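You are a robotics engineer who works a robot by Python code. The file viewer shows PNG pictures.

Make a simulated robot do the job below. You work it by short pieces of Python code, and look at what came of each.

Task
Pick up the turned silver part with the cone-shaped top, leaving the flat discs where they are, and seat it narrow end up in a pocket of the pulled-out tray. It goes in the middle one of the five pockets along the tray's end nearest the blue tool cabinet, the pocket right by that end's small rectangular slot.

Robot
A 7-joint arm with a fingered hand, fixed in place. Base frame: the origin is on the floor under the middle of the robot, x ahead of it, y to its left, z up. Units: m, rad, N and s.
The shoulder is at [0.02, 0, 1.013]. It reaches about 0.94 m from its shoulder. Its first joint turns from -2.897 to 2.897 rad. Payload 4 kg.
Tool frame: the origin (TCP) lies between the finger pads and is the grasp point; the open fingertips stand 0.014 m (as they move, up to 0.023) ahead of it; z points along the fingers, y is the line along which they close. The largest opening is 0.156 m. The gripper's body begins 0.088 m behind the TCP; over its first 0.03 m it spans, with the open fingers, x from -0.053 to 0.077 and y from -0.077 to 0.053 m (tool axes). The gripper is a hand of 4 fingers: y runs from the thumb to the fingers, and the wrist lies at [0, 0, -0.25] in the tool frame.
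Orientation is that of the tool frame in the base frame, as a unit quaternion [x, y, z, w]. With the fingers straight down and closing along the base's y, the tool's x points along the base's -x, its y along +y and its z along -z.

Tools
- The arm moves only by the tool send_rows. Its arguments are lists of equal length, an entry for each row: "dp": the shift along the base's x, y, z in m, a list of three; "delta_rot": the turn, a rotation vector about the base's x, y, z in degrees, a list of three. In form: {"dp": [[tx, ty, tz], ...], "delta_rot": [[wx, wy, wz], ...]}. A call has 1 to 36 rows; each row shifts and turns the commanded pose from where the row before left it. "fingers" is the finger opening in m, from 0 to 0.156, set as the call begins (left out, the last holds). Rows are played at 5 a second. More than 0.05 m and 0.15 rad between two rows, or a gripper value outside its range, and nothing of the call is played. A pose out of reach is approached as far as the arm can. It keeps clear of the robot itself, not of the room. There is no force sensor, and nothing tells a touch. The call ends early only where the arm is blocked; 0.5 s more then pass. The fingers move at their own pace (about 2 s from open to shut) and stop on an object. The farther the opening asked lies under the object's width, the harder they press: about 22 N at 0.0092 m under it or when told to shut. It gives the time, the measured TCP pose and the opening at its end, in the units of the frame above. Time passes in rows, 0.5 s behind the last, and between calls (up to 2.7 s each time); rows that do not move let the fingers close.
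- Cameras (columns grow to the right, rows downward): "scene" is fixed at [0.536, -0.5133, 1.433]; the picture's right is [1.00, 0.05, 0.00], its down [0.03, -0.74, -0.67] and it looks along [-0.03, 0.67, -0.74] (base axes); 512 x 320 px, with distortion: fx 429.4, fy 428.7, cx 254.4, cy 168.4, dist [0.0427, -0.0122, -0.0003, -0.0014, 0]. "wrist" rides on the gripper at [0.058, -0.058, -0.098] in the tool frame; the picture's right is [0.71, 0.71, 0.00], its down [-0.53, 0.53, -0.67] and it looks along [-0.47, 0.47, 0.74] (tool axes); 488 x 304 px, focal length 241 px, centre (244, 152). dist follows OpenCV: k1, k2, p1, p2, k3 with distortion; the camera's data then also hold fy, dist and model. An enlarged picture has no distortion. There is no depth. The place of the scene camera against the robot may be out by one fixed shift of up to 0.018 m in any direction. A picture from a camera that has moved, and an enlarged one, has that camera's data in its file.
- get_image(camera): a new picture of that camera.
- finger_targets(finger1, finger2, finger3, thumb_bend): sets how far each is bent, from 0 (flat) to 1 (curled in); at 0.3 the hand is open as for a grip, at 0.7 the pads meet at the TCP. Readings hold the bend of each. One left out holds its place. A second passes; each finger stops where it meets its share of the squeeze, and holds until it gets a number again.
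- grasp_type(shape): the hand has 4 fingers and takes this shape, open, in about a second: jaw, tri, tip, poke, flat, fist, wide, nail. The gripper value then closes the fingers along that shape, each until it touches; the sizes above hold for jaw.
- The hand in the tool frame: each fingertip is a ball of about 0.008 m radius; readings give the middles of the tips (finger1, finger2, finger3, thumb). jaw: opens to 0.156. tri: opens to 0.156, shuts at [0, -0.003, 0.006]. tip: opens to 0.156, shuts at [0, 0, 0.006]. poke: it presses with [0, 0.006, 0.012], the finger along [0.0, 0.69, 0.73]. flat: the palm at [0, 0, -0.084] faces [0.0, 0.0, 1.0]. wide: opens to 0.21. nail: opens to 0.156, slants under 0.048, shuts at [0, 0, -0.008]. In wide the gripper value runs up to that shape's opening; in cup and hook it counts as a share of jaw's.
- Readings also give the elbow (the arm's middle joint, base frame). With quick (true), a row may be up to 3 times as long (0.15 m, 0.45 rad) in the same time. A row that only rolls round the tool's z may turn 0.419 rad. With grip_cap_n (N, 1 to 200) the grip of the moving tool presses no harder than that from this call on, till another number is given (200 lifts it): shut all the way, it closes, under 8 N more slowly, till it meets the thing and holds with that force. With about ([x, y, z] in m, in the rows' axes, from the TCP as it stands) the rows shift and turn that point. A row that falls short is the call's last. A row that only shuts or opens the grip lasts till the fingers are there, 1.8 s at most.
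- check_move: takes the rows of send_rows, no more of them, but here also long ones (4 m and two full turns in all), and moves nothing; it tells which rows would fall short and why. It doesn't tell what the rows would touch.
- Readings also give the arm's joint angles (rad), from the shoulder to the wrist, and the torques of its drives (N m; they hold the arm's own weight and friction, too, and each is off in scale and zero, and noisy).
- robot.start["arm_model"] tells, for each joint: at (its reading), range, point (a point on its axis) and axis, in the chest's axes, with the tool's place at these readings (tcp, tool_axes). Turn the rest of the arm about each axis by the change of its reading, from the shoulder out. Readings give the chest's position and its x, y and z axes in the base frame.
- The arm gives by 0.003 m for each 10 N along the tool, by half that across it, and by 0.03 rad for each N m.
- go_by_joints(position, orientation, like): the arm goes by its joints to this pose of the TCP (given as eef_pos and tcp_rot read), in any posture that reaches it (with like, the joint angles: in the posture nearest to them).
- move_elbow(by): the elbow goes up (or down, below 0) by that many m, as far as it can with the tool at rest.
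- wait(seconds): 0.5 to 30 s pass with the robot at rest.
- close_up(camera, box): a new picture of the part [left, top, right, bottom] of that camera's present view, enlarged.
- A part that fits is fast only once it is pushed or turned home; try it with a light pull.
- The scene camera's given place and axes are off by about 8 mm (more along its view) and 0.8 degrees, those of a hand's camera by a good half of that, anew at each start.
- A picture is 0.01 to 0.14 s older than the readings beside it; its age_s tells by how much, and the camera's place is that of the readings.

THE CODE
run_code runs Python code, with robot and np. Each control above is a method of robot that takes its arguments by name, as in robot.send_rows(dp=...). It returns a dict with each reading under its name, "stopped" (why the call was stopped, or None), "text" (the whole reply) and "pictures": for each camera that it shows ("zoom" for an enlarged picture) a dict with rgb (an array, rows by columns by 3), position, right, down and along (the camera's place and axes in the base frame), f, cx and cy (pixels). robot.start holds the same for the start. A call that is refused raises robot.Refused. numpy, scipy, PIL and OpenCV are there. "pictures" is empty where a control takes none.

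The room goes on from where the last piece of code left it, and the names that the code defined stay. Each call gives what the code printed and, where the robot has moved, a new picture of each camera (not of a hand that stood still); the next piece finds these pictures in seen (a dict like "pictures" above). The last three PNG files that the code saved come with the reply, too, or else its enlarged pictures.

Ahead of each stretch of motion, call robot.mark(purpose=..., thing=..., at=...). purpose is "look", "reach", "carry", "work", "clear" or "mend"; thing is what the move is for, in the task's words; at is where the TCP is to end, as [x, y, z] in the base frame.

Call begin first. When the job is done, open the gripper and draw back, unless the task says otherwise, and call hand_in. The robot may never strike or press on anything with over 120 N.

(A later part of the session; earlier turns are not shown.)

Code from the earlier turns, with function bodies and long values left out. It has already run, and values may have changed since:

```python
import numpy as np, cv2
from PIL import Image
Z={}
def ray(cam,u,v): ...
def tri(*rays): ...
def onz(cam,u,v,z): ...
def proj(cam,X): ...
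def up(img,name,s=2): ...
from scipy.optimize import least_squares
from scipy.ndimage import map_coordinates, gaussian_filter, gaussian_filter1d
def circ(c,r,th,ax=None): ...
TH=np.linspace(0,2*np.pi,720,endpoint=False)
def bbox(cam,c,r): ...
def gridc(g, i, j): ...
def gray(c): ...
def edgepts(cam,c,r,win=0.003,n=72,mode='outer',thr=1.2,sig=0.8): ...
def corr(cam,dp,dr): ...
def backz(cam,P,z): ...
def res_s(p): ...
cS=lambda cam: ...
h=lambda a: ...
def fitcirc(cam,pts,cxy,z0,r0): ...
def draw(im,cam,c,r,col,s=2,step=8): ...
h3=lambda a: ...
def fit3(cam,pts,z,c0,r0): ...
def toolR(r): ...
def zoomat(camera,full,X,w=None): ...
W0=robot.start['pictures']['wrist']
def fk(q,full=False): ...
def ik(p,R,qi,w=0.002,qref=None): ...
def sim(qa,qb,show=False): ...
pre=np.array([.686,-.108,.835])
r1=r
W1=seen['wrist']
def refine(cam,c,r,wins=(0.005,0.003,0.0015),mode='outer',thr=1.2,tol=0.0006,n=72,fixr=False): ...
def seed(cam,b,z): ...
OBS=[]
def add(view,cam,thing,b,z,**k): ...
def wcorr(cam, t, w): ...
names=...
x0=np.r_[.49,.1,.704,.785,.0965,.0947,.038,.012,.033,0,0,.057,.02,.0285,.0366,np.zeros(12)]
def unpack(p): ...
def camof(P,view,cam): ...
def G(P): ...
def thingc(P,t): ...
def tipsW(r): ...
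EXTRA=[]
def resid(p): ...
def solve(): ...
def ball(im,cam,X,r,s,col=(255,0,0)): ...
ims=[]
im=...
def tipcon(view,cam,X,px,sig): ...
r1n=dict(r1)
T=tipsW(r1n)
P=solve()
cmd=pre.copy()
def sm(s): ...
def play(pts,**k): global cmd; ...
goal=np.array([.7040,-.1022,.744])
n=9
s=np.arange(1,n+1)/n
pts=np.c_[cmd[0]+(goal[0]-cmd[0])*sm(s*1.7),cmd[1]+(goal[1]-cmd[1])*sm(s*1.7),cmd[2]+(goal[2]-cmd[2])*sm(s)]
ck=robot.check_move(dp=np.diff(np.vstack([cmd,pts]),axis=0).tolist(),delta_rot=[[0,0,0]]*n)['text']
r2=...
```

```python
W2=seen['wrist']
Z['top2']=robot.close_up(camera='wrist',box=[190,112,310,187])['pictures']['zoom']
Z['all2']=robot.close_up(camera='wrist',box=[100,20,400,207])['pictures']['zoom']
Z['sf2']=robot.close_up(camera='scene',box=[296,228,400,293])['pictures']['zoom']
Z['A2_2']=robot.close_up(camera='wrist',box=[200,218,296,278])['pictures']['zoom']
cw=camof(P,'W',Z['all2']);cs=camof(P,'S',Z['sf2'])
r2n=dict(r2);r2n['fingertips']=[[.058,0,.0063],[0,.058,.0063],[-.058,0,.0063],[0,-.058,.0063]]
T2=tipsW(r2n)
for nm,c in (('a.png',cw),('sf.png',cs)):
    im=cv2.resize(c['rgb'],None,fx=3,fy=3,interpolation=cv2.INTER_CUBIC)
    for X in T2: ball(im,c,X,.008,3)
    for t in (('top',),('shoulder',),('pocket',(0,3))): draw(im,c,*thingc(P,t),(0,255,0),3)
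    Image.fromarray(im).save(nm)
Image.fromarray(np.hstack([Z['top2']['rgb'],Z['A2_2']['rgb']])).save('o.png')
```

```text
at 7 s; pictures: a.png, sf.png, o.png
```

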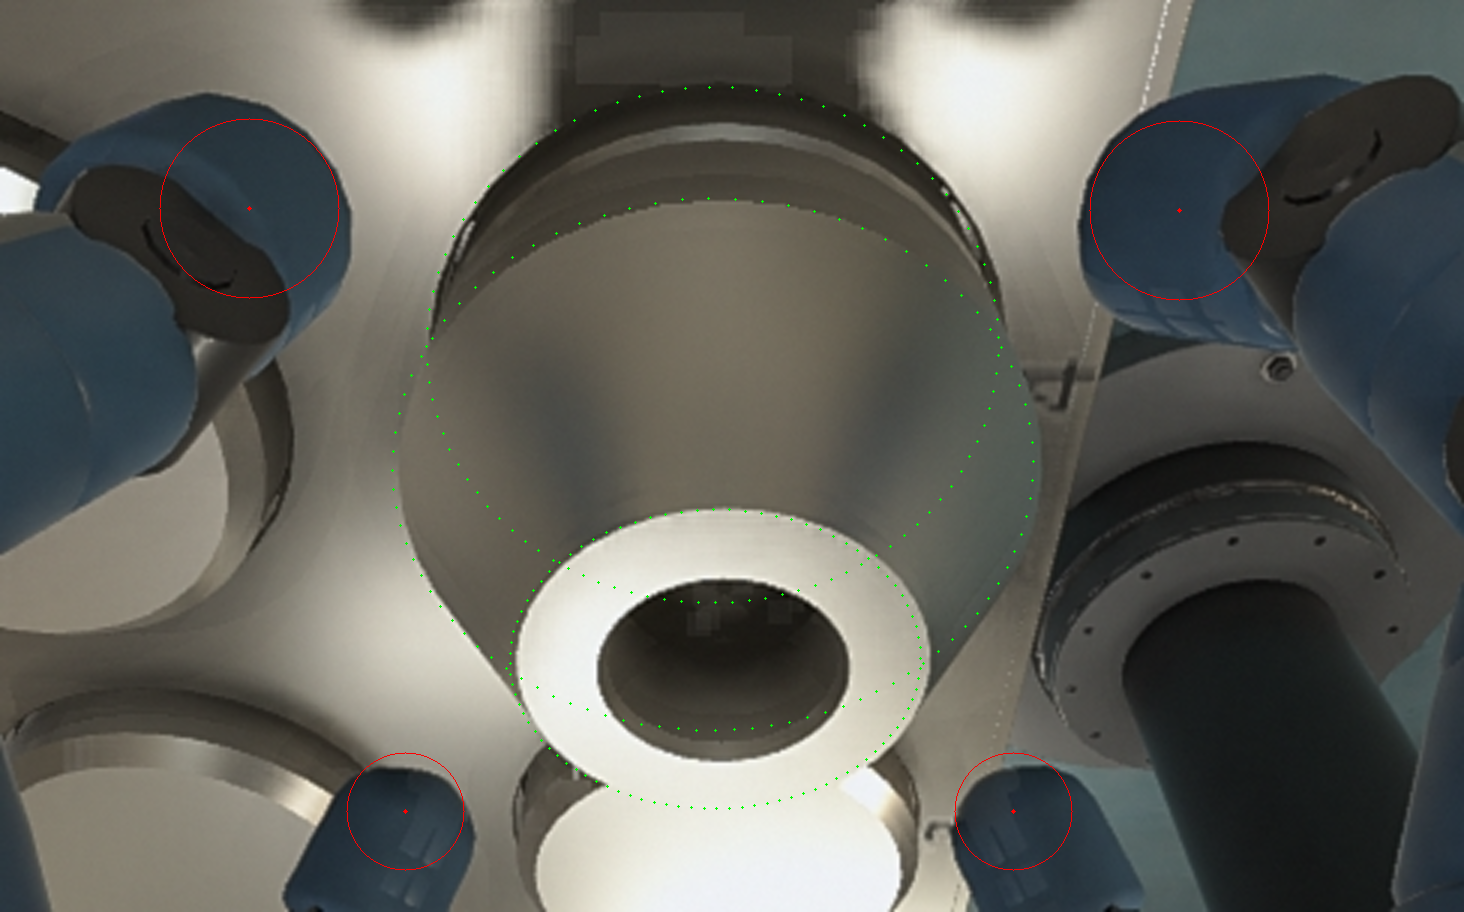

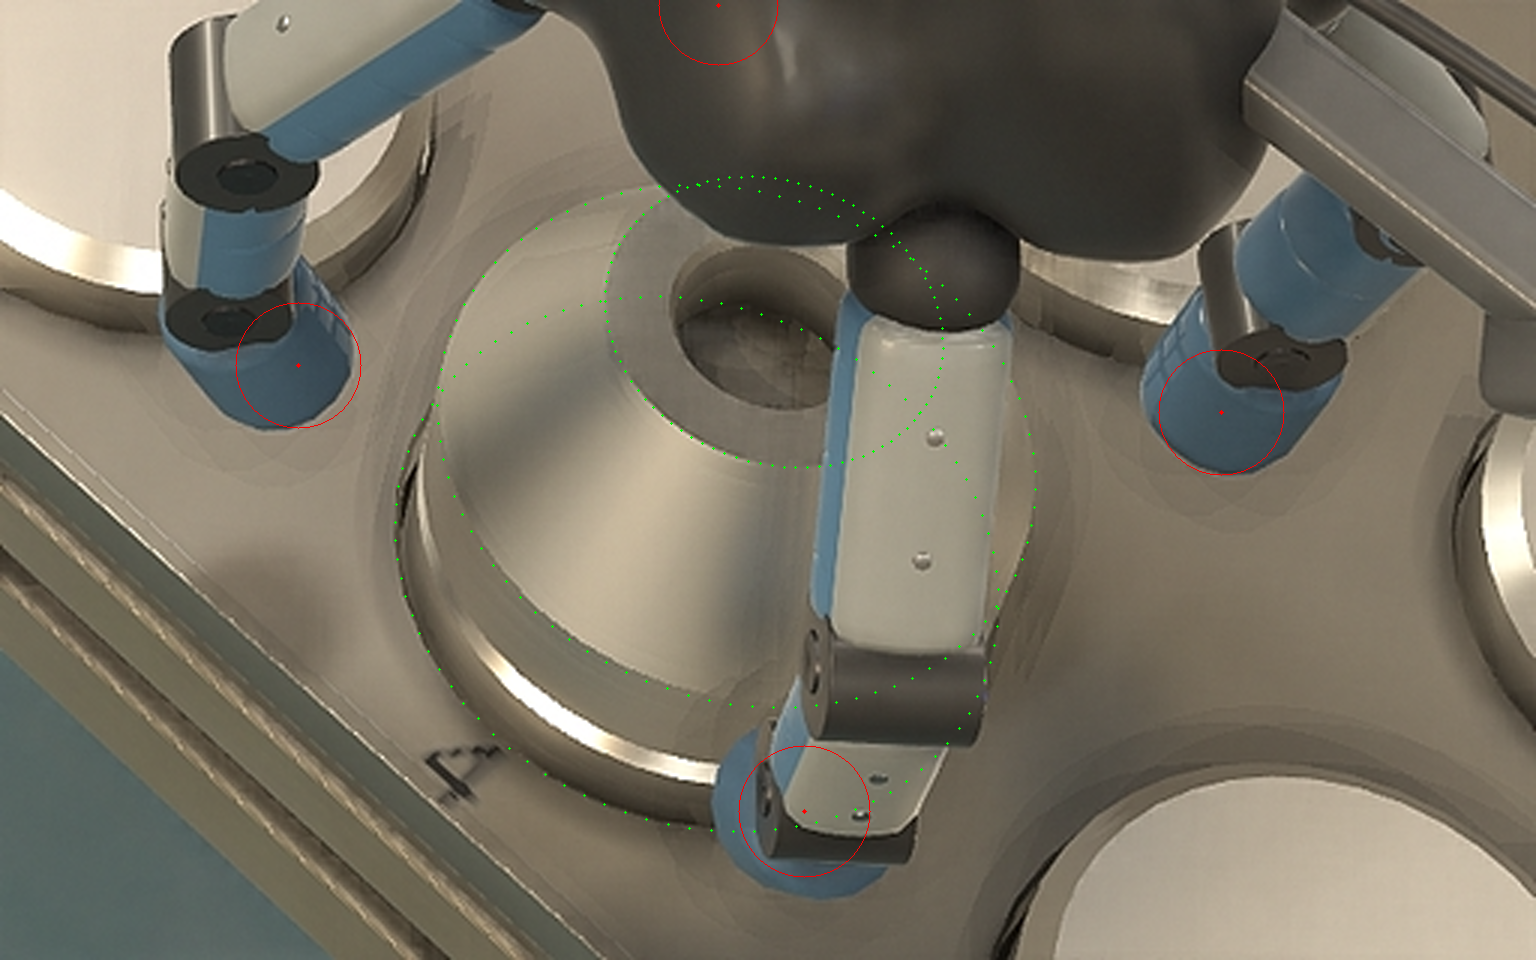

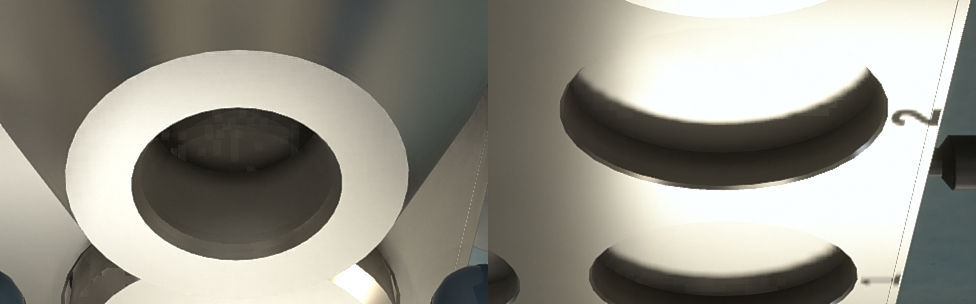

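```python
add('W',Z['top2'],('top',),[66,409,50,292],.7542,wins=(0.001,0.0007),mode='max')
c,r=thingc(P,('shoulder',));OBS.append(('W',Z['all2'],('shoulder',),h3([(399,470),(1041,460),(722,200),(600,222),(500,276),(850,225),(950,285),(415,560),(1020,560)])))
OBS.append(('W',Z['A2_2'],('pocket',(0,1)),np.array([(560-488,106),(888-488,106),(722-488,189.5),(600-488,156),(660-488,182),(800-488,180),(860-488,148),(580-488,70),(868-488,68)],float)))
# per-view reading noise
VW={}
def vkey(cam): return tuple(np.round(cam['position'],4))
def camof(P,view,cam):
    if view=='S': return corr(cam,np.array([P['sx'],P['sy'],P['sz']]),[P['sa'],P['sb'],P['sc']])
    c=wcorr(cam,np.array([P['wx'],P['wy'],P['wz']]),np.array([P['wa'],P['wb'],P['wc']]))
    k=vkey(cam)
    if view=='W' and k in VW and ('v%d_0'%VW[k]) in P:
        v=np.array([P['v%d_%d'%(VW[k],i)] for i in range(6)]);c=corr(c,v[:3],v[3:])
    return c
def newview(cam):
    global x0
    k=vkey(cam)
    if k in VW: return
    VW[k]=len(VW);nm=['v%d_%d'%(VW[k],i) for i in range(6)];names.extend(nm);x0=np.r_[x0,np.zeros(6)]
    EXTRA.append(lambda P,nm=nm:np.array([P[n] for n in nm])/np.r_[[.0005]*3,[.002]*3])
EXTRA[3]=tipcon('H',Z['fL'],T[2],(np.array([402,187])+.5)/1.5-.5,.0008);EXTRA[4]=tipcon('H',Z['fR'],T[1],(np.array([1065-732,184])+.5)/1.5-.5,.0008)
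EXTRA+= [tipcon('S',Z['sf2'],T2[1],h3([282,362]),.001),tipcon('S',Z['sf2'],T2[3],h3([1216,408]),.001),tipcon('S',Z['sf2'],T2[0],h3([805,820]),.0015),
 tipcon('H',Z['all2'],T2[3],h3([252,205]),.001),tipcon('H',Z['all2'],T2[0],h3([1178,205]),.001),tipcon('H',Z['all2'],T2[2],h3([408,825]),.001),tipcon('H',Z['all2'],T2[1],h3([1020,825]),.001)]
for c in (W0,W1,W2): newview(c)
P=solve()
print('disc top',P['z']+P['hd'],'shoulder',P['z']+P['hs'])
```

```text
W ('top',) [ 0.7015 -0.1032  0.7542] 0.0215 64 0.02
cost 224.0 x=0.4964(0.6) y=0.1030(0.6) z=0.6954(0.7) yaw=0.7917(1.9) pu=0.0992(0.2) pv=0.0973(0.2) rp=0.0393(0.1) hd=0.0126(0.2) rd=0.0337(0.1) px=0.0002(0.1) py=-0.0002(0.2) ht=0.0587(0.4) rt=0.0209(0.1) hs=0.0304(0.4) rs=0.0378(0.1) sx=0.0109(1.0) sy=-0.0167(0.9) sz=0.0059(1.4) sa=0.0030(0.3) sb=-0.0100(0.5) sc=0.0050(2.0) wx=-0.0020(0.5) wy=-0.0010(0.4) wz=0.0026(0.7) wa=-0.0001(1.3) wb=0.0010(1.9) wc=-0.0019(1.8) v0_0=0.0003(0.5) v0_1=0.0004(0.5) v0_2=-0.0004(0.4) v0_3=0.0010(1.3) v0_4=0.0002(1.3) v0_5=0.0016(1.3) v1_0=-0.0001(0.3) v1_1=-0.0001(0.3) v1_2=0.0002(0.4) v1_3=-0.0003(1.3) v1_4=0.0010(1.3) v1_5=0.0001(1.2) v2_0=0.0003(0.3) v2_1=0.0000(0.3) v2_2=0.0003(0.4) v2_3=0.0014(1.4) v2_4=-0.0015(1.4) v2_5=-0.0015(1.3)
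part [ 0.7042 -0.1023  0.7541] C1 [0.6358 0.2443 0.6954]
disc top 0.7079594603853158 shoulder 0.7257865395205209
at 7 s; pictures: none, as the robot has not moved
```

```python
goal=np.array([.7038,-.1023,.7255])
robot.mark(purpose='reach',thing='turned silver part with the cone-shaped top',at=goal.tolist())
s=sm(np.arange(1,5)/4)[:,None]
r3=play(cmd+(goal-cmd)*s)
if r3['stopped'] is None and np.linalg.norm(np.array(r3['eef_pos'])-goal)<0.0025:
    r3=play([cmd]*3,fingers=0.06)
```

```text
t: 8.4
eef_pos: [0.7038, -0.1027, 0.7253]
tcp_rot: [-0.707, 0.707, 0.001, -0.001]
gripper_width: 0.0997
shape: jaw
bend: [0.45, 0.44, 0.44, 0.45]
fingertips: [[0.0578, -0.0001, 0.0066], [-0.0005, 0.058, 0.0059], [-0.0578, 0.0004, 0.0058], [0.0007, -0.0585, 0.0074]]
joint angles: [0.033, 1.504, -0.77, 0.314, -2.361, -1.415, -0.253]
joint torques: [0.49, -21.67, -3.24, -5.51, 0.16, 0.28, 0.12]
elbow: [0.3445, -0.0405, 1.0075]
joints allow a turn about the tool's z of: [3.316, -2.793]
chest position: [0.0, -0.0008, 1.0131]
chest axes: [[1.0, 0.0, 0.0], [0.0, 1.0, 0.0], [0.0, 0.0, 1.0]]
t: 10.7
eef_pos: [0.7035, -0.1021, 0.7254]
tcp_rot: [-0.707, 0.707, 0.001, -0.001]
gripper_width: 0.0704
shape: jaw
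bend: [0.52, 0.53, 0.53, 0.52]
fingertips: [[0.0431, 0.001, 0.006], [0.0002, 0.0418, 0.006], [-0.0426, 0.0001, 0.0053], [0.0003, -0.0428, 0.0056]]
joint angles: [0.042, 1.515, -0.771, 0.288, -2.361, -1.424, -0.244]
joint torques: [0.9, -25.01, -3.34, -6.12, 0.15, 0.12, 0.19]
elbow: [0.3433, -0.0379, 1.0049]
joints allow a turn about the tool's z of: [3.316, -2.793]
chest position: [0.0001, -0.0008, 1.0131]
chest axes: [[1.0, 0.0, -0.0001], [0.0, 1.0, 0.0], [0.0001, 0.0, 1.0]]
at 11 s; pictures: scene, wrist
```

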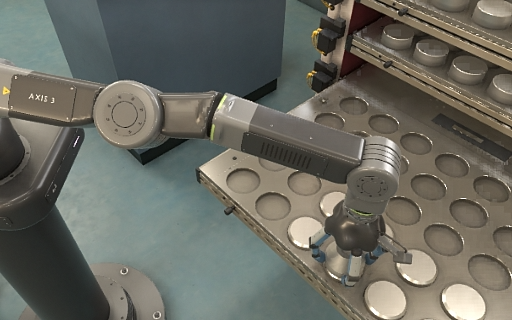

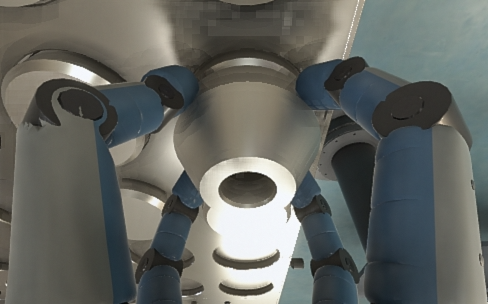

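```python
W3=seen['wrist']
Z['all3']=robot.close_up(camera='wrist',box=[120,35,380,197])['pictures']['zoom']
Z['top3']=robot.close_up(camera='wrist',box=[180,145,316,230])['pictures']['zoom']
Z['sf3']=robot.close_up(camera='scene',box=[300,232,392,290])['pictures']['zoom']
cw=camof(P,'W',Z['all3']);cs=camof(P,'S',Z['sf3']);T3=tipsW(r3)
for nm,c in (('a.png',cw),('sf.png',cs)):
    im=cv2.resize(c['rgb'],None,fx=3,fy=3,interpolation=cv2.INTER_CUBIC)
    for X in T3: ball(im,c,X,.008,3)
    for t in (('top',),('shoulder',)): draw(im,c,*thingc(P,t),(0,255,0),3)
    Image.fromarray(im).save(nm)
```

```text
at 11 s; pictures: a.png, sf.png
```

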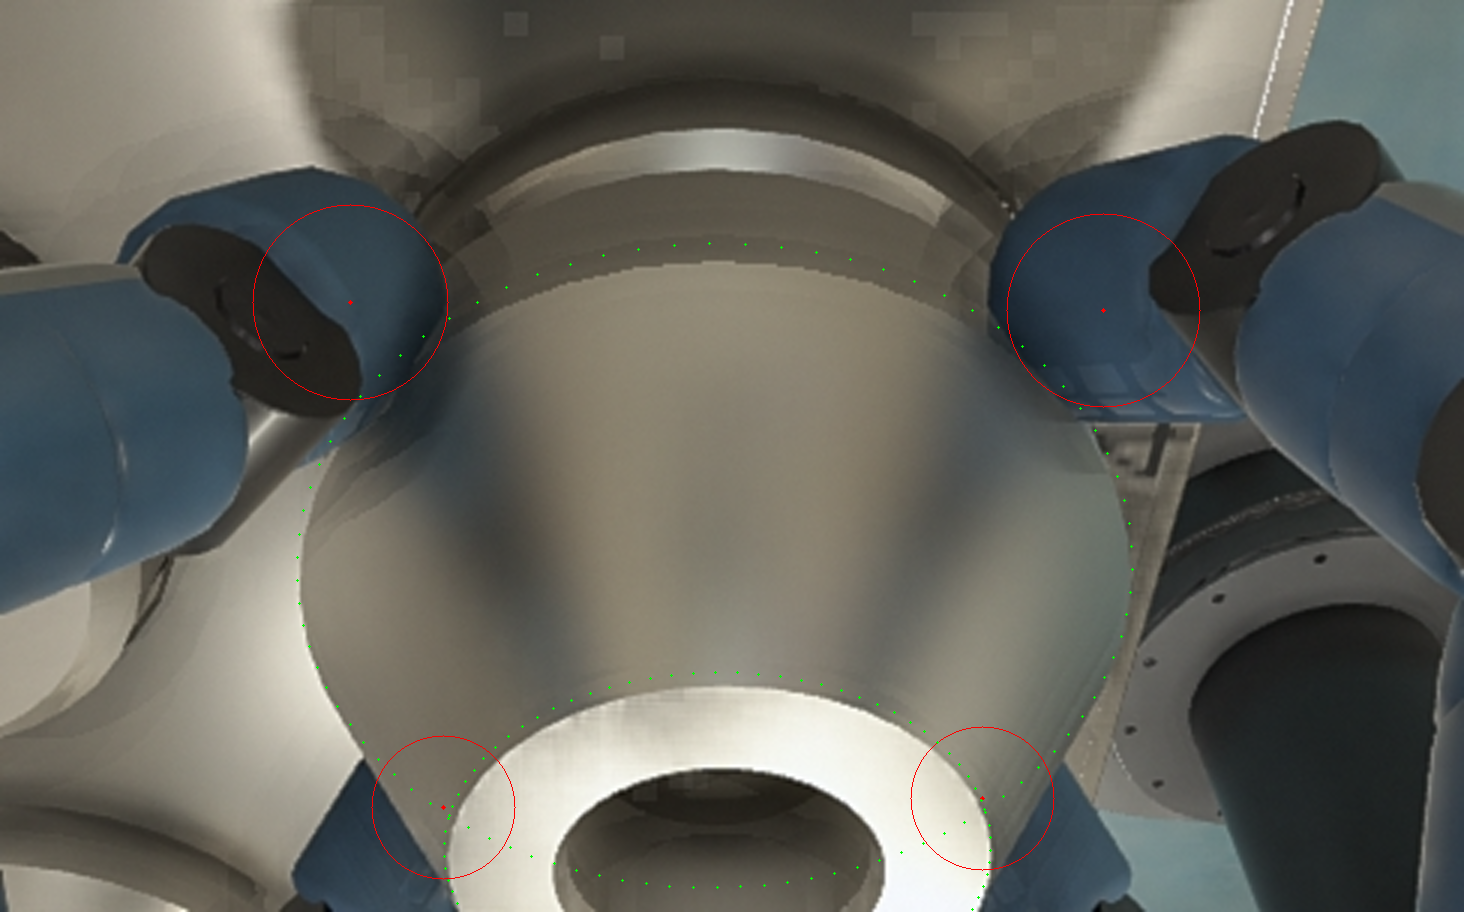

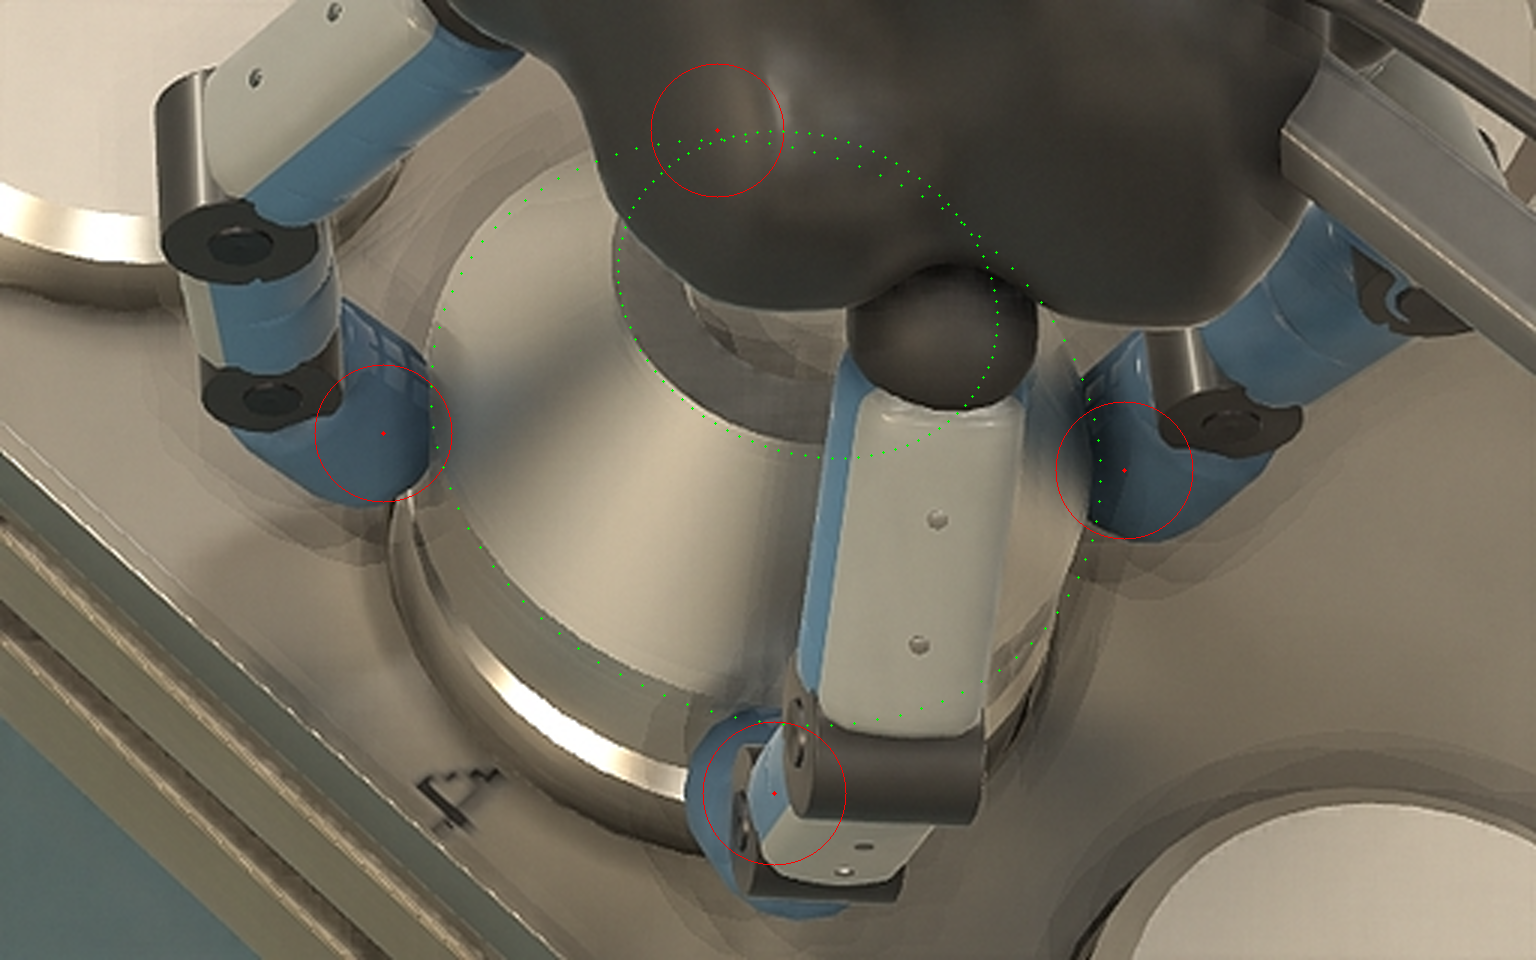

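```python
C1=gridc(G(P),2,0)
goal=np.array([C1[0],C1[1],.745])
n=20;k=np.arange(1,n+1)
sx=sm((k-3)/16)
zz=cmd[2]+(0.772-cmd[2])*sm(k/6)+(goal[2]-0.772)*sm((k-13)/7)
pts=np.c_[cmd[0]+(goal[0]-cmd[0])*sx,cmd[1]+(goal[1]-cmd[1])*sx,zz]
ck=robot.check_move(dp=np.diff(np.vstack([cmd,pts]),axis=0).tolist(),delta_rot=[[0,0,0]]*n)['text'];print(ck)
if 'every row is in reach' in ck:
    robot.mark(purpose='carry',thing='turned silver part with the cone-shaped top',at=goal.tolist())
    r4=play(pts)
```

```text
every row is in reach
fingertips at the last pose, as now bent (base frame): [[0.635, 0.201, 0.739], [0.594, 0.244, 0.739], [0.636, 0.286, 0.74], [0.679, 0.244, 0.739]]
t: 15.1
eef_pos: [0.6362, 0.2442, 0.7469]
tcp_rot: [-0.707, 0.707, 0.001, -0.001]
gripper_width: 0.0703
shape: jaw
bend: [0.52, 0.53, 0.53, 0.52]
fingertips: [[0.0434, -0.0004, 0.0063], [0.0002, 0.0418, 0.006], [-0.042, 0.0003, 0.0058], [0.0003, -0.0428, 0.0056]]
joint angles: [-0.682, 1.29, -0.803, 0.812, -2.334, -1.276, 0.105]
joint torques: [-0.24, -23.79, -5.96, -5.72, 0.16, 0.27, 0.08]
elbow: [0.2854, 0.1798, 1.0779]
joints allow a turn about the tool's z of: [2.967, -3.142]
chest position: [0.0001, -0.0008, 1.0131]
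chest axes: [[1.0, 0.0, -0.0001], [0.0, 1.0, 0.0], [0.0001, 0.0, 1.0]]
at 15 s; pictures: scene, wrist
```

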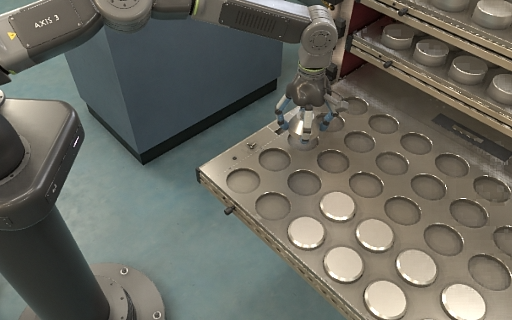

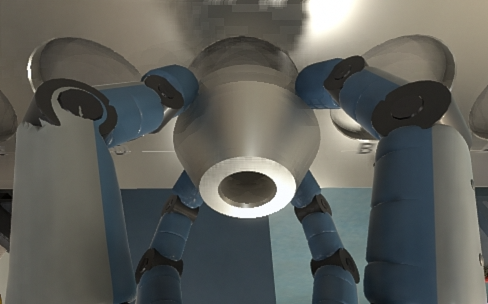

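```python
W4=seen['wrist'];newview(W4)
Z['all4']=robot.close_up(camera='wrist',box=[150,20,340,138])['pictures']['zoom']
Z['top4']=robot.close_up(camera='wrist',box=[180,145,316,230])['pictures']['zoom']
Z['D1_4']=robot.close_up(camera='wrist',box=[15,25,155,112])['pictures']['zoom']
Z['B1_4']=robot.close_up(camera='wrist',box=[335,25,475,112])['pictures']['zoom']
Z['sf4']=robot.close_up(camera='scene',box=[262,101,348,155])['pictures']['zoom']
cw=camof(P,'W',Z['all4']);cs=camof(P,'S',Z['sf4']);T4=tipsW(r4)
for nm,c in (('a.png',cw),('sf.png',cs)):
    im=cv2.resize(c['rgb'],None,fx=3,fy=3,interpolation=cv2.INTER_CUBIC)
    draw(im,c,*thingc(P,('pocket',(2,0))),(0,255,0),3)
    Image.fromarray(im).save(nm)
ims=[]
for k,ij in (('D1_4',(3,0)),('B1_4',(1,0))):
    c=camof(P,'W',Z[k]);im=cv2.resize(c['rgb'],None,fx=1.5,fy=1.5,interpolation=cv2.INTER_CUBIC);draw(im,c,*thingc(P,('pocket',ij)),(0,255,0),1.5);ims.append(im)
Image.fromarray(np.vstack([np.hstack(ims),np.hstack([cv2.resize(Z[k]['rgb'],None,fx=1.5,fy=1.5,interpolation=cv2.INTER_CUBIC) for k in ('top3','top4')])])).save('o.png')
```

```text
at 15 s; pictures: a.png, sf.png, o.png
```

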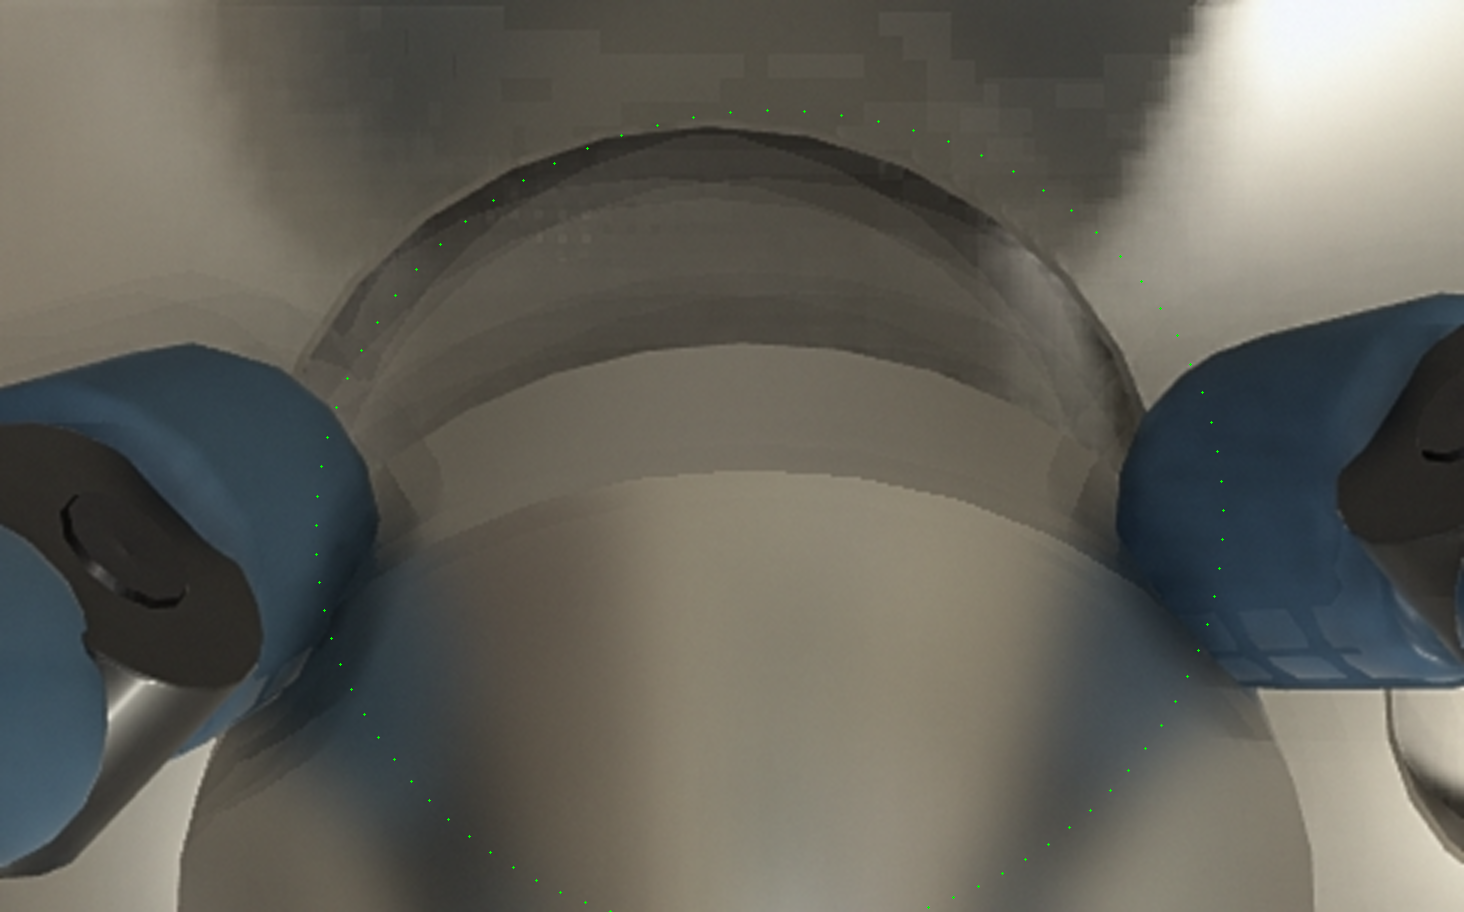

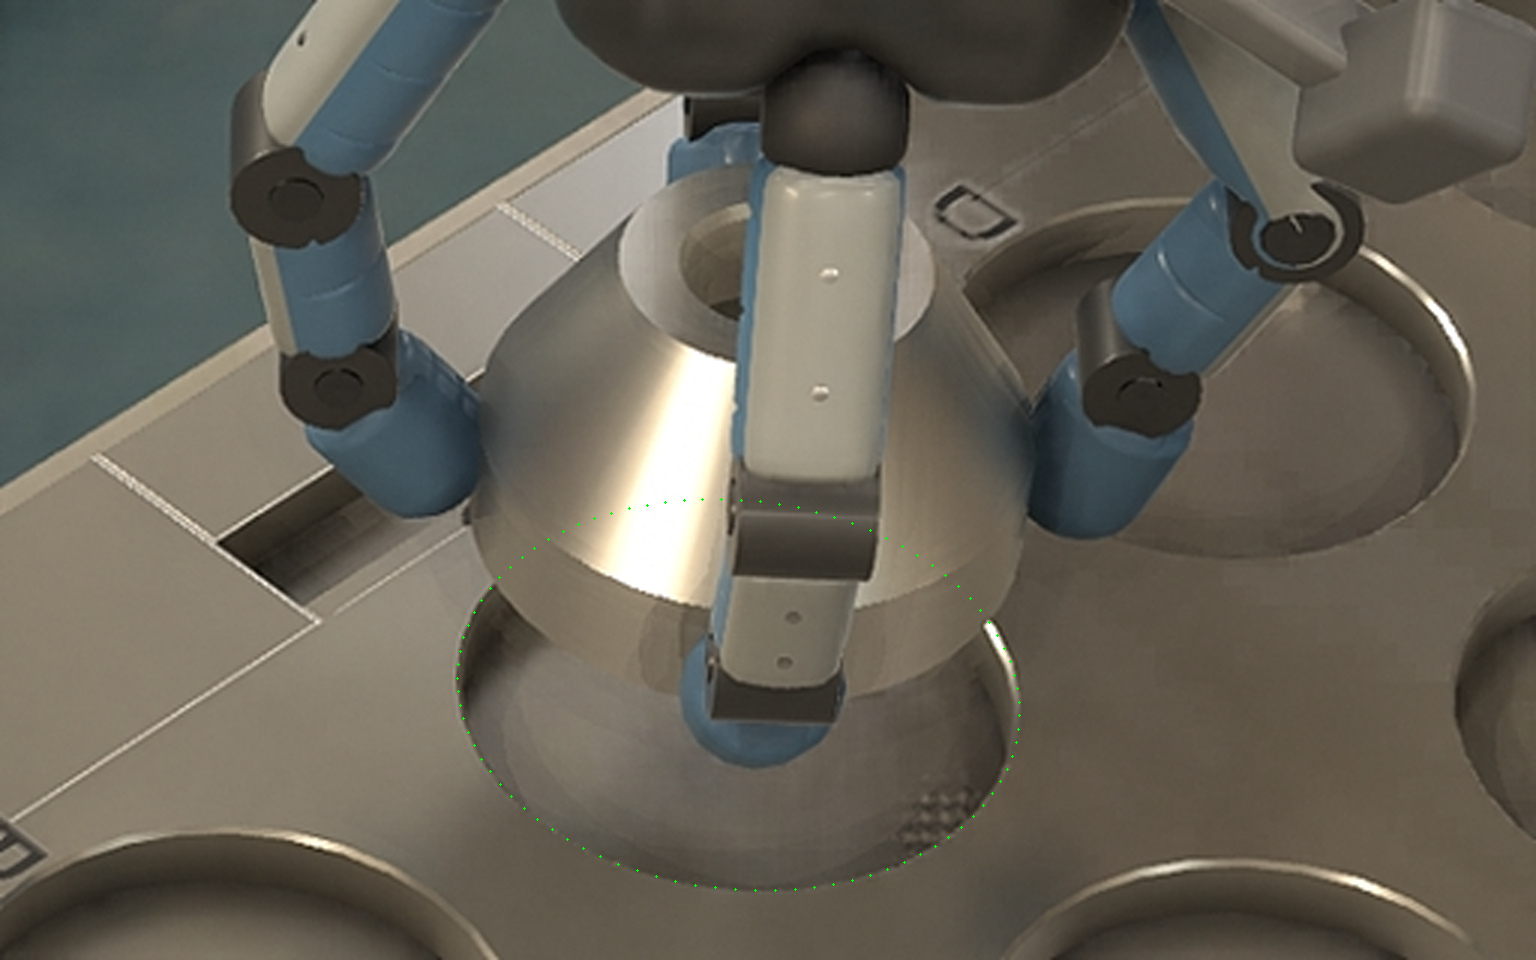

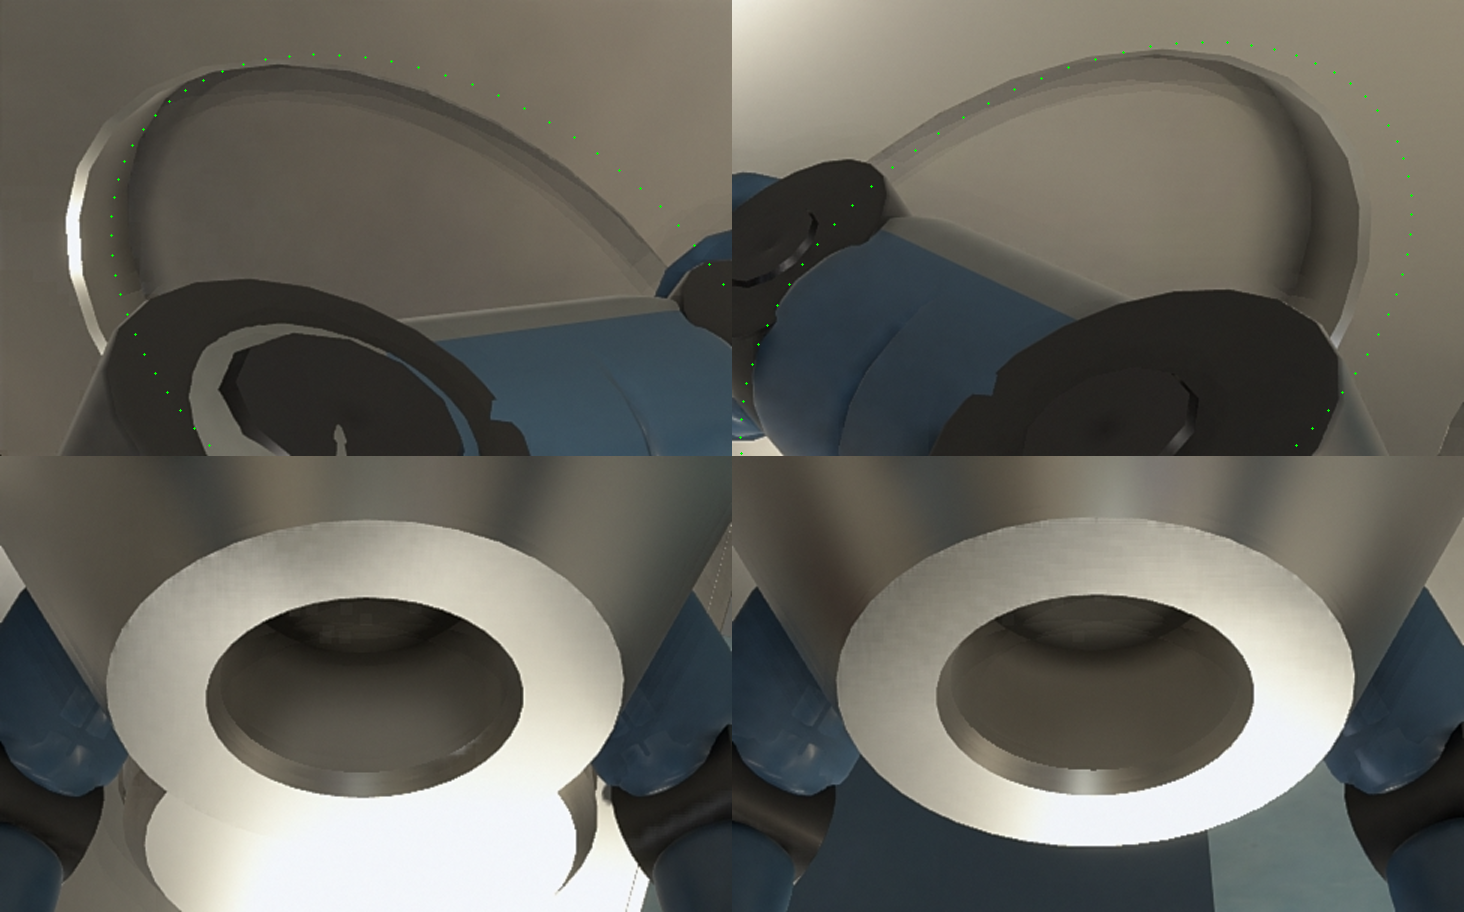

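```python
h15=lambda a:(np.array(a,float)+.5)/1.5-.5
def circ3(c,n,r,th=TH):
    n=n/np.linalg.norm(n);a=np.cross([0,1,0],n);a/=np.linalg.norm(a);b=np.cross(n,a)
    return c+r*(np.outer(np.cos(th),a)+np.outer(np.sin(th),b))
def pixres(cam,pts,c,n,r): # distance of the picture points from the circle's picture, in m at the circle
    p=proj(cam,circ3(c,n,r));out=[]
    for q in pts:
        k=np.argmin(((p-q)**2).sum(1));t=p[(k+1)%len(p)]-p[k-1];t/=np.linalg.norm(t)
        out.append((q-p[k])[0]*t[1]-(q-p[k])[1]*t[0])
    return np.array(out)*((c-cam['position'])@cam['along'])/cam['f']
def snap(cam,pts,s,win=2.0):
    # move hand-picked points to the strongest nearby edge along the local gradient
    Gm=gaussian_filter(gray(cam),0.8);gy,gx=np.gradient(Gm);out=[]
    for q in (np.array(pts,float)+.5)/s-.5:
        o=np.mgrid[-2:3,-2:3].reshape(2,-1);a=map_coordinates(gx,[q[1]+o[0],q[0]+o[1]],order=1);b=map_coordinates(gy,[q[1]+o[0],q[0]+o[1]],order=1)
        wv,V=np.linalg.eigh(np.array([[a@a,a@b],[a@b,b@b]]));d=V[:,1]
        ts=np.linspace(-win,win,41);Q=q+np.outer(ts,d)
        g=np.abs(map_coordinates(gx,[Q[:,1],Q[:,0]],order=3)*d[0]+map_coordinates(gy,[Q[:,1],Q[:,0]],order=3)*d[1]);k=g.argmax()
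        out.append(Q[k] if 0<k<40 else q)
    return np.array(out)
c_,r_=seed(Z['top4'],h15([837-732,1355-732,517-456,846-456]),.776);c_,r_,etop4,m=refine(Z['top4'],c_,r_,wins=(.001,.0007),mode='max');print(c_,r_,len(etop4),m)
O4=[('W',Z['top4'],'top',etop4),
('W',Z['all4'],'sh',snap(Z['all4'],[(750,470),(620,482),(500,518),(400,568),(880,482),(1000,516),(1100,564),(215,745),(182,860),(1280,745),(1311,860)],3)),
('W',Z['all4'],'bot',snap(Z['all4'],[(745,343),(650,351),(550,377),(470,412),(840,350),(940,373),(1020,408)],3)),
('W',Z['all4'],(2,0),snap(Z['all4'],[(710,127),(610,138),(515,170),(430,219),(360,280),(810,136),(905,168),(990,218),(1065,282),(1120,355)],3)),
('W',Z['D1_4'],(3,0),snap(Z['D1_4'],[(66,235),(78,160),(108,118),(280,64),(350,71),(440,98),(530,146),(600,201),(650,254),(75,295),(92,338)],1.5,1.2)),
('W',Z['B1_4'],(1,0),snap(Z['B1_4'],[(1165-732,50),(1090-732,58),(1010-732,81),(940-732,114),(890-732,146),(1230-732,55),(1290-732,77),(1335-732,117),(1362-732,172),(1370-732,235),(1356-732,310)],1.5,1.2)),
('S',Z['sf4'],'top',snap(Z['sf4'],[(619,255),(640,206),(690,174),(640,310),(690,346),(730,360),(935,275),(920,315),(922,228)],3)),
('S',Z['sf4'],'sh',snap(Z['sf4'],[(560,550),(610,582),(660,599),(700,606),(900,597),(950,572),(1000,525),(510,505)],3)),
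('S',Z['sf4'],'bot',snap(Z['sf4'],[(500,588),(530,622),(580,660),(640,686),(675,694),(870,692),(920,673),(970,640)],3))]
def relfit(O,guess,show=None):
    def model(p):
        n=np.array([p[3],p[4],1.]);n/=np.linalg.norm(n);b=p[:3]
        return n,{'bot':(b,p[13]),'sh':(b+n*p[5],P['rs']),'top':(b+n*(p[5]+p[6]),P['rt'])}
    def cams(p,view,cam): return camof(P,'S',cam) if view=='S' else corr(camof(P,'H',cam),p[7:10],p[10:13])
    def f(p):
        n,M=model(p);out=[]
        for view,cam,t,e in O:
            c=cams(p,view,cam)
            rr=pixres(c,e,M[t][0],n,M[t][1]) if isinstance(t,str) else pixres(c,e,gridc(G(P),*t),np.array([0,0,1.]),P['rp'])
            out.append(rr/(0.00012*np.sqrt(max(len(e)/6,1))))
        out+=[p[3:5]/.03,[(p[5]-.017)/.002,(p[6]-(P['ht']-P['hs']))/.0005,(p[13]-P['rs'])/.0003],p[7:10]/.005,p[10:13]/.006]
        return np.concatenate(out)
    s=least_squares(f,np.r_[guess,0,0,.017,.028,np.zeros(6),P['rs']],x_scale=.01,diff_step=None,loss='soft_l1');p=s.x
    sd=np.sqrt(np.diag(np.linalg.inv(s.jac.T@s.jac)))
    C=gridc(G(P),2,0)
    print('cost',round(s.cost,1),'n',len(s.fun));print('bottom - pocket rim centre mm',((p[:3]-C)*1000).round(2),'sd',(sd[:3]*1000).round(2),'tilt deg',np.degrees(p[3:5]).round(2),np.degrees(sd[3:5]).round(2))
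    print('wall',p[5].round(4),'cone',p[6].round(4),'rb',p[13].round(4),'cam shift mm',(p[7:10]*1000).round(2),'rot deg',np.degrees(p[10:13]).round(2))
    n,M=model(p)
    for nm,view,cam in (show or []):
        c=cams(p,view,cam);im=cv2.resize(c['rgb'],None,fx=3,fy=3,interpolation=cv2.INTER_CUBIC)
        for t in M:
            for q in proj(c,circ3(M[t][0],n,M[t][1],TH[::6])): cv2.circle(im,tuple(int(round((x+.5)*3-.5)) for x in q),1,(255,0,0),-1)
        draw(im,c,C,P['rp'],(0,255,0),3,6);Image.fromarray(im).save(nm)
    return p
p4=relfit(O4,[.636,.244,.729],[('a.png','W',Z['all4']),('sf.png','S',Z['sf4'])])
print('wrist only');_=relfit([o for o in O4 if o[0]=='W'],[.636,.244,.729])
print('scene only');_=relfit([o for o in O4 if o[0]=='S'],[.636,.244,.729])
```

```text
[0.63409529 0.24666658 0.776     ] 0.021317749136327124 72 4.107011235574519e-05
cost 42.7 n 158
bottom - pocket rim centre mm [-2.25 -0.76 34.45] sd [0.11 0.2  0.27] tilt deg [-0.21  0.22] [0.16 0.18]
wall 0.0166 cone 0.0276 rb 0.038 cam shift mm [-2.66 -3.52 -0.91] rot deg [-0.13  0.09 -0.01]
wrist only
cost 28.1 n 133
bottom - pocket rim centre mm [-2.43 -0.76 33.7 ] sd [0.26 0.25 0.75] tilt deg [-0.18 -0.01] [0.31 0.3 ]
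wall 0.0171 cone 0.0279 rb 0.0379 cam shift mm [-2.72 -3.88 -1.02] rot deg [-0.02  0.1  -0.02]
scene only
cost 13.2 n 36
bottom - pocket rim centre mm [-2.04  1.91 31.75] sd [0.35 2.55 2.29] tilt deg [-0.06  0.22] [0.27 0.38]
wall 0.0168 cone 0.0278 rb 0.038 cam shift mm [0. 0. 0.] rot deg [0. 0. 0.]
at 15 s; pictures: a.png, sf.png
```

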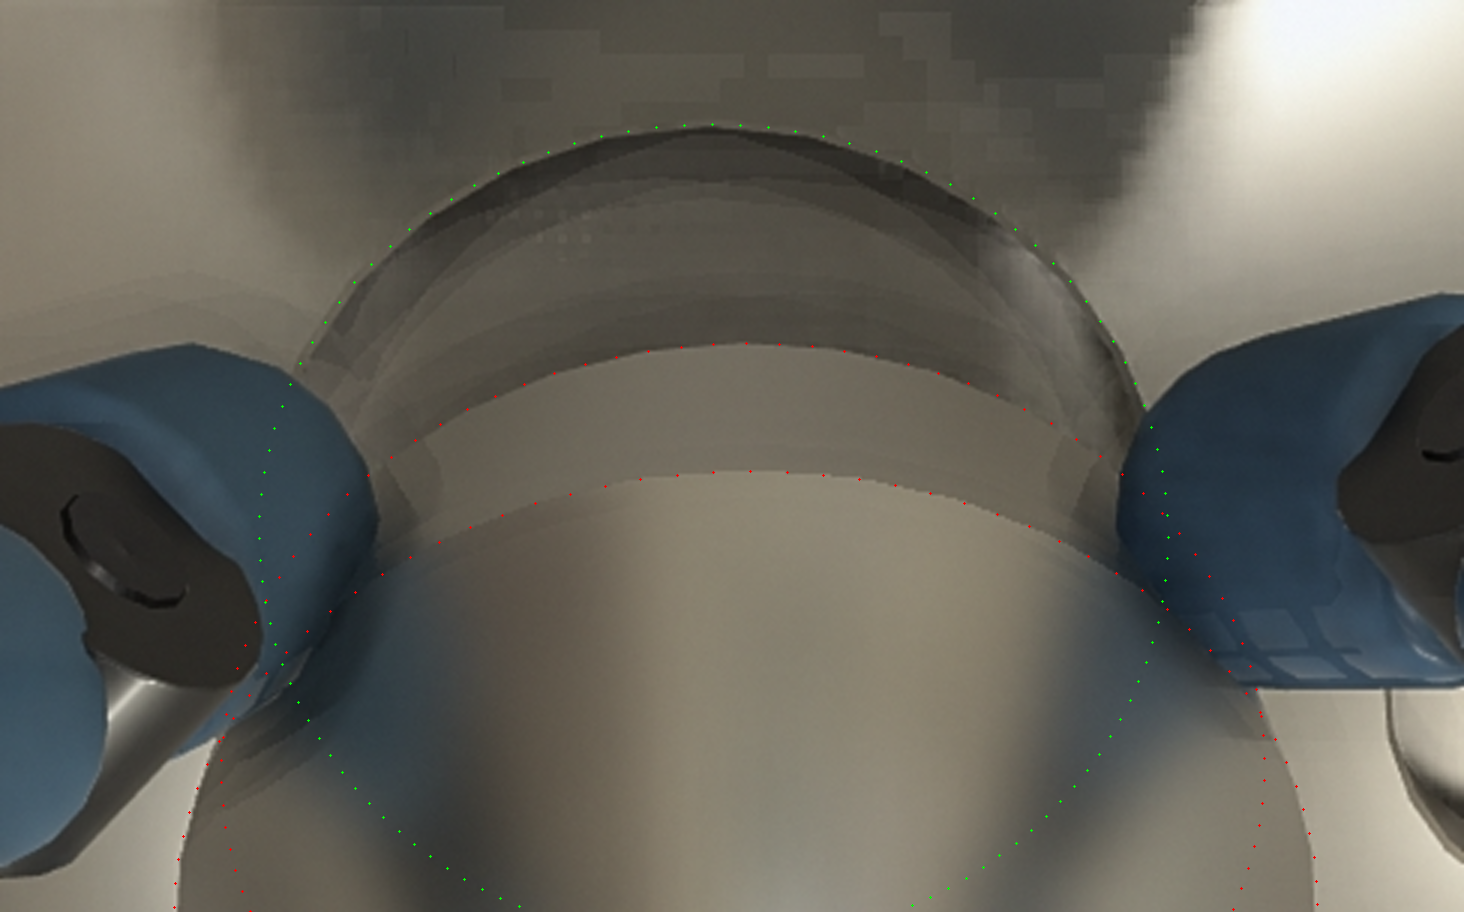

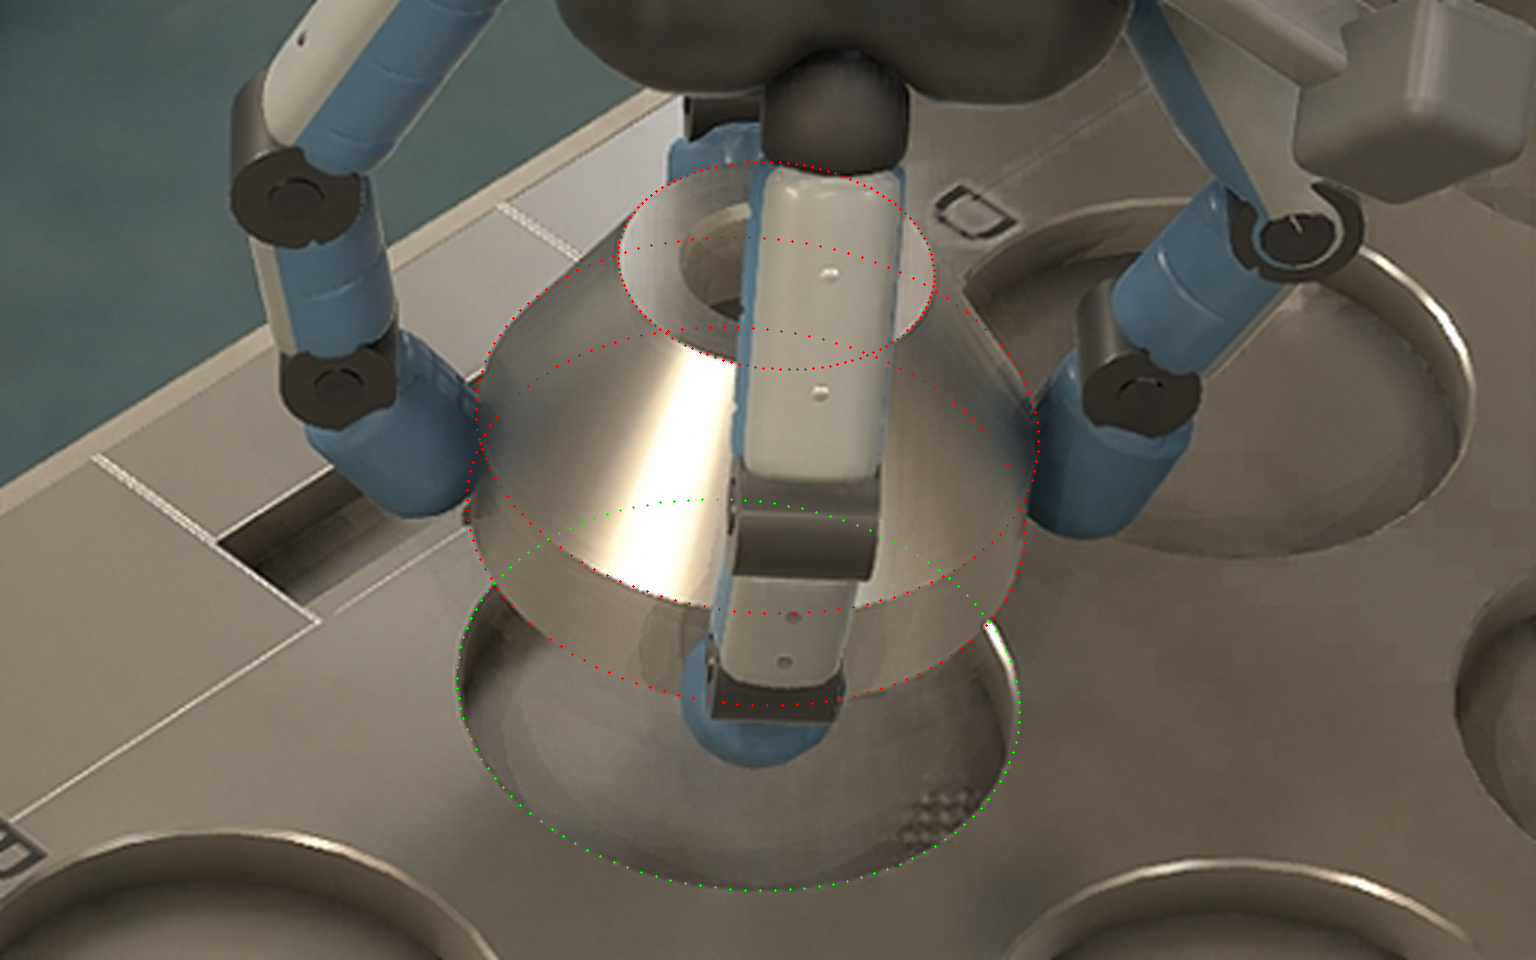

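```python
goal=cmd+np.array([.00225,.0007,-.030])
robot.mark(purpose='carry',thing='turned silver part with the cone-shaped top',at=goal.tolist())
s=np.arange(1,6)/5
pts=np.c_[cmd[0]+(goal[0]-cmd[0])*sm(s*1.6),cmd[1]+(goal[1]-cmd[1])*sm(s*1.6),cmd[2]+(goal[2]-cmd[2])*sm(s)]
r5=play(pts);print(cmd)
def shots(t):
    Z['all'+t]=robot.close_up(camera='wrist',box=[150,20,340,138])['pictures']['zoom']
    Z['top'+t]=robot.close_up(camera='wrist',box=[180,145,316,230])['pictures']['zoom']
    Z['D1_'+t]=robot.close_up(camera='wrist',box=[0,40,140,127])['pictures']['zoom']
    Z['B1_'+t]=robot.close_up(camera='wrist',box=[348,40,488,127])['pictures']['zoom']
    Z['sf'+t]=robot.close_up(camera='scene',box=[262,106,348,160])['pictures']['zoom']
    up(Z['all'+t]['rgb'],'a.png',3);up(Z['sf'+t]['rgb'],'sf.png',3)
    Image.fromarray(np.hstack([cv2.resize(Z[k+t]['rgb'],None,fx=1.5,fy=1.5,interpolation=cv2.INTER_CUBIC) for k in ('D1_','B1_')])).save('o.png')
shots('5')
```

```text
t: 16.5
eef_pos: [0.639, 0.2451, 0.7147]
tcp_rot: [-0.707, 0.707, 0.001, -0.001]
gripper_width: 0.071
shape: jaw
bend: [0.52, 0.53, 0.53, 0.51]
fingertips: [[0.0427, -0.0005, 0.0063], [-0.0005, 0.0418, 0.0054], [-0.0415, -0.0009, 0.0055], [0.0003, -0.0428, 0.0056]]
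joint angles: [-0.66, 1.353, -0.791, 0.768, -2.318, -1.248, 0.112]
joint torques: [0.18, -24.1, -6.03, -5.61, 0.11, 0.24, 0.07]
elbow: [0.2913, 0.1776, 1.0604]
joints allow a turn about the tool's z of: [2.967, -3.142]
chest position: [0.0001, -0.0008, 1.0131]
chest axes: [[1.0, 0.0, -0.0001], [0.0, 1.0, 0.0], [0.0001, 0.0, 1.0]]
[0.6380989  0.24496397 0.715     ]
at 16 s; pictures: scene, wrist, a.png, sf.png, o.png
```

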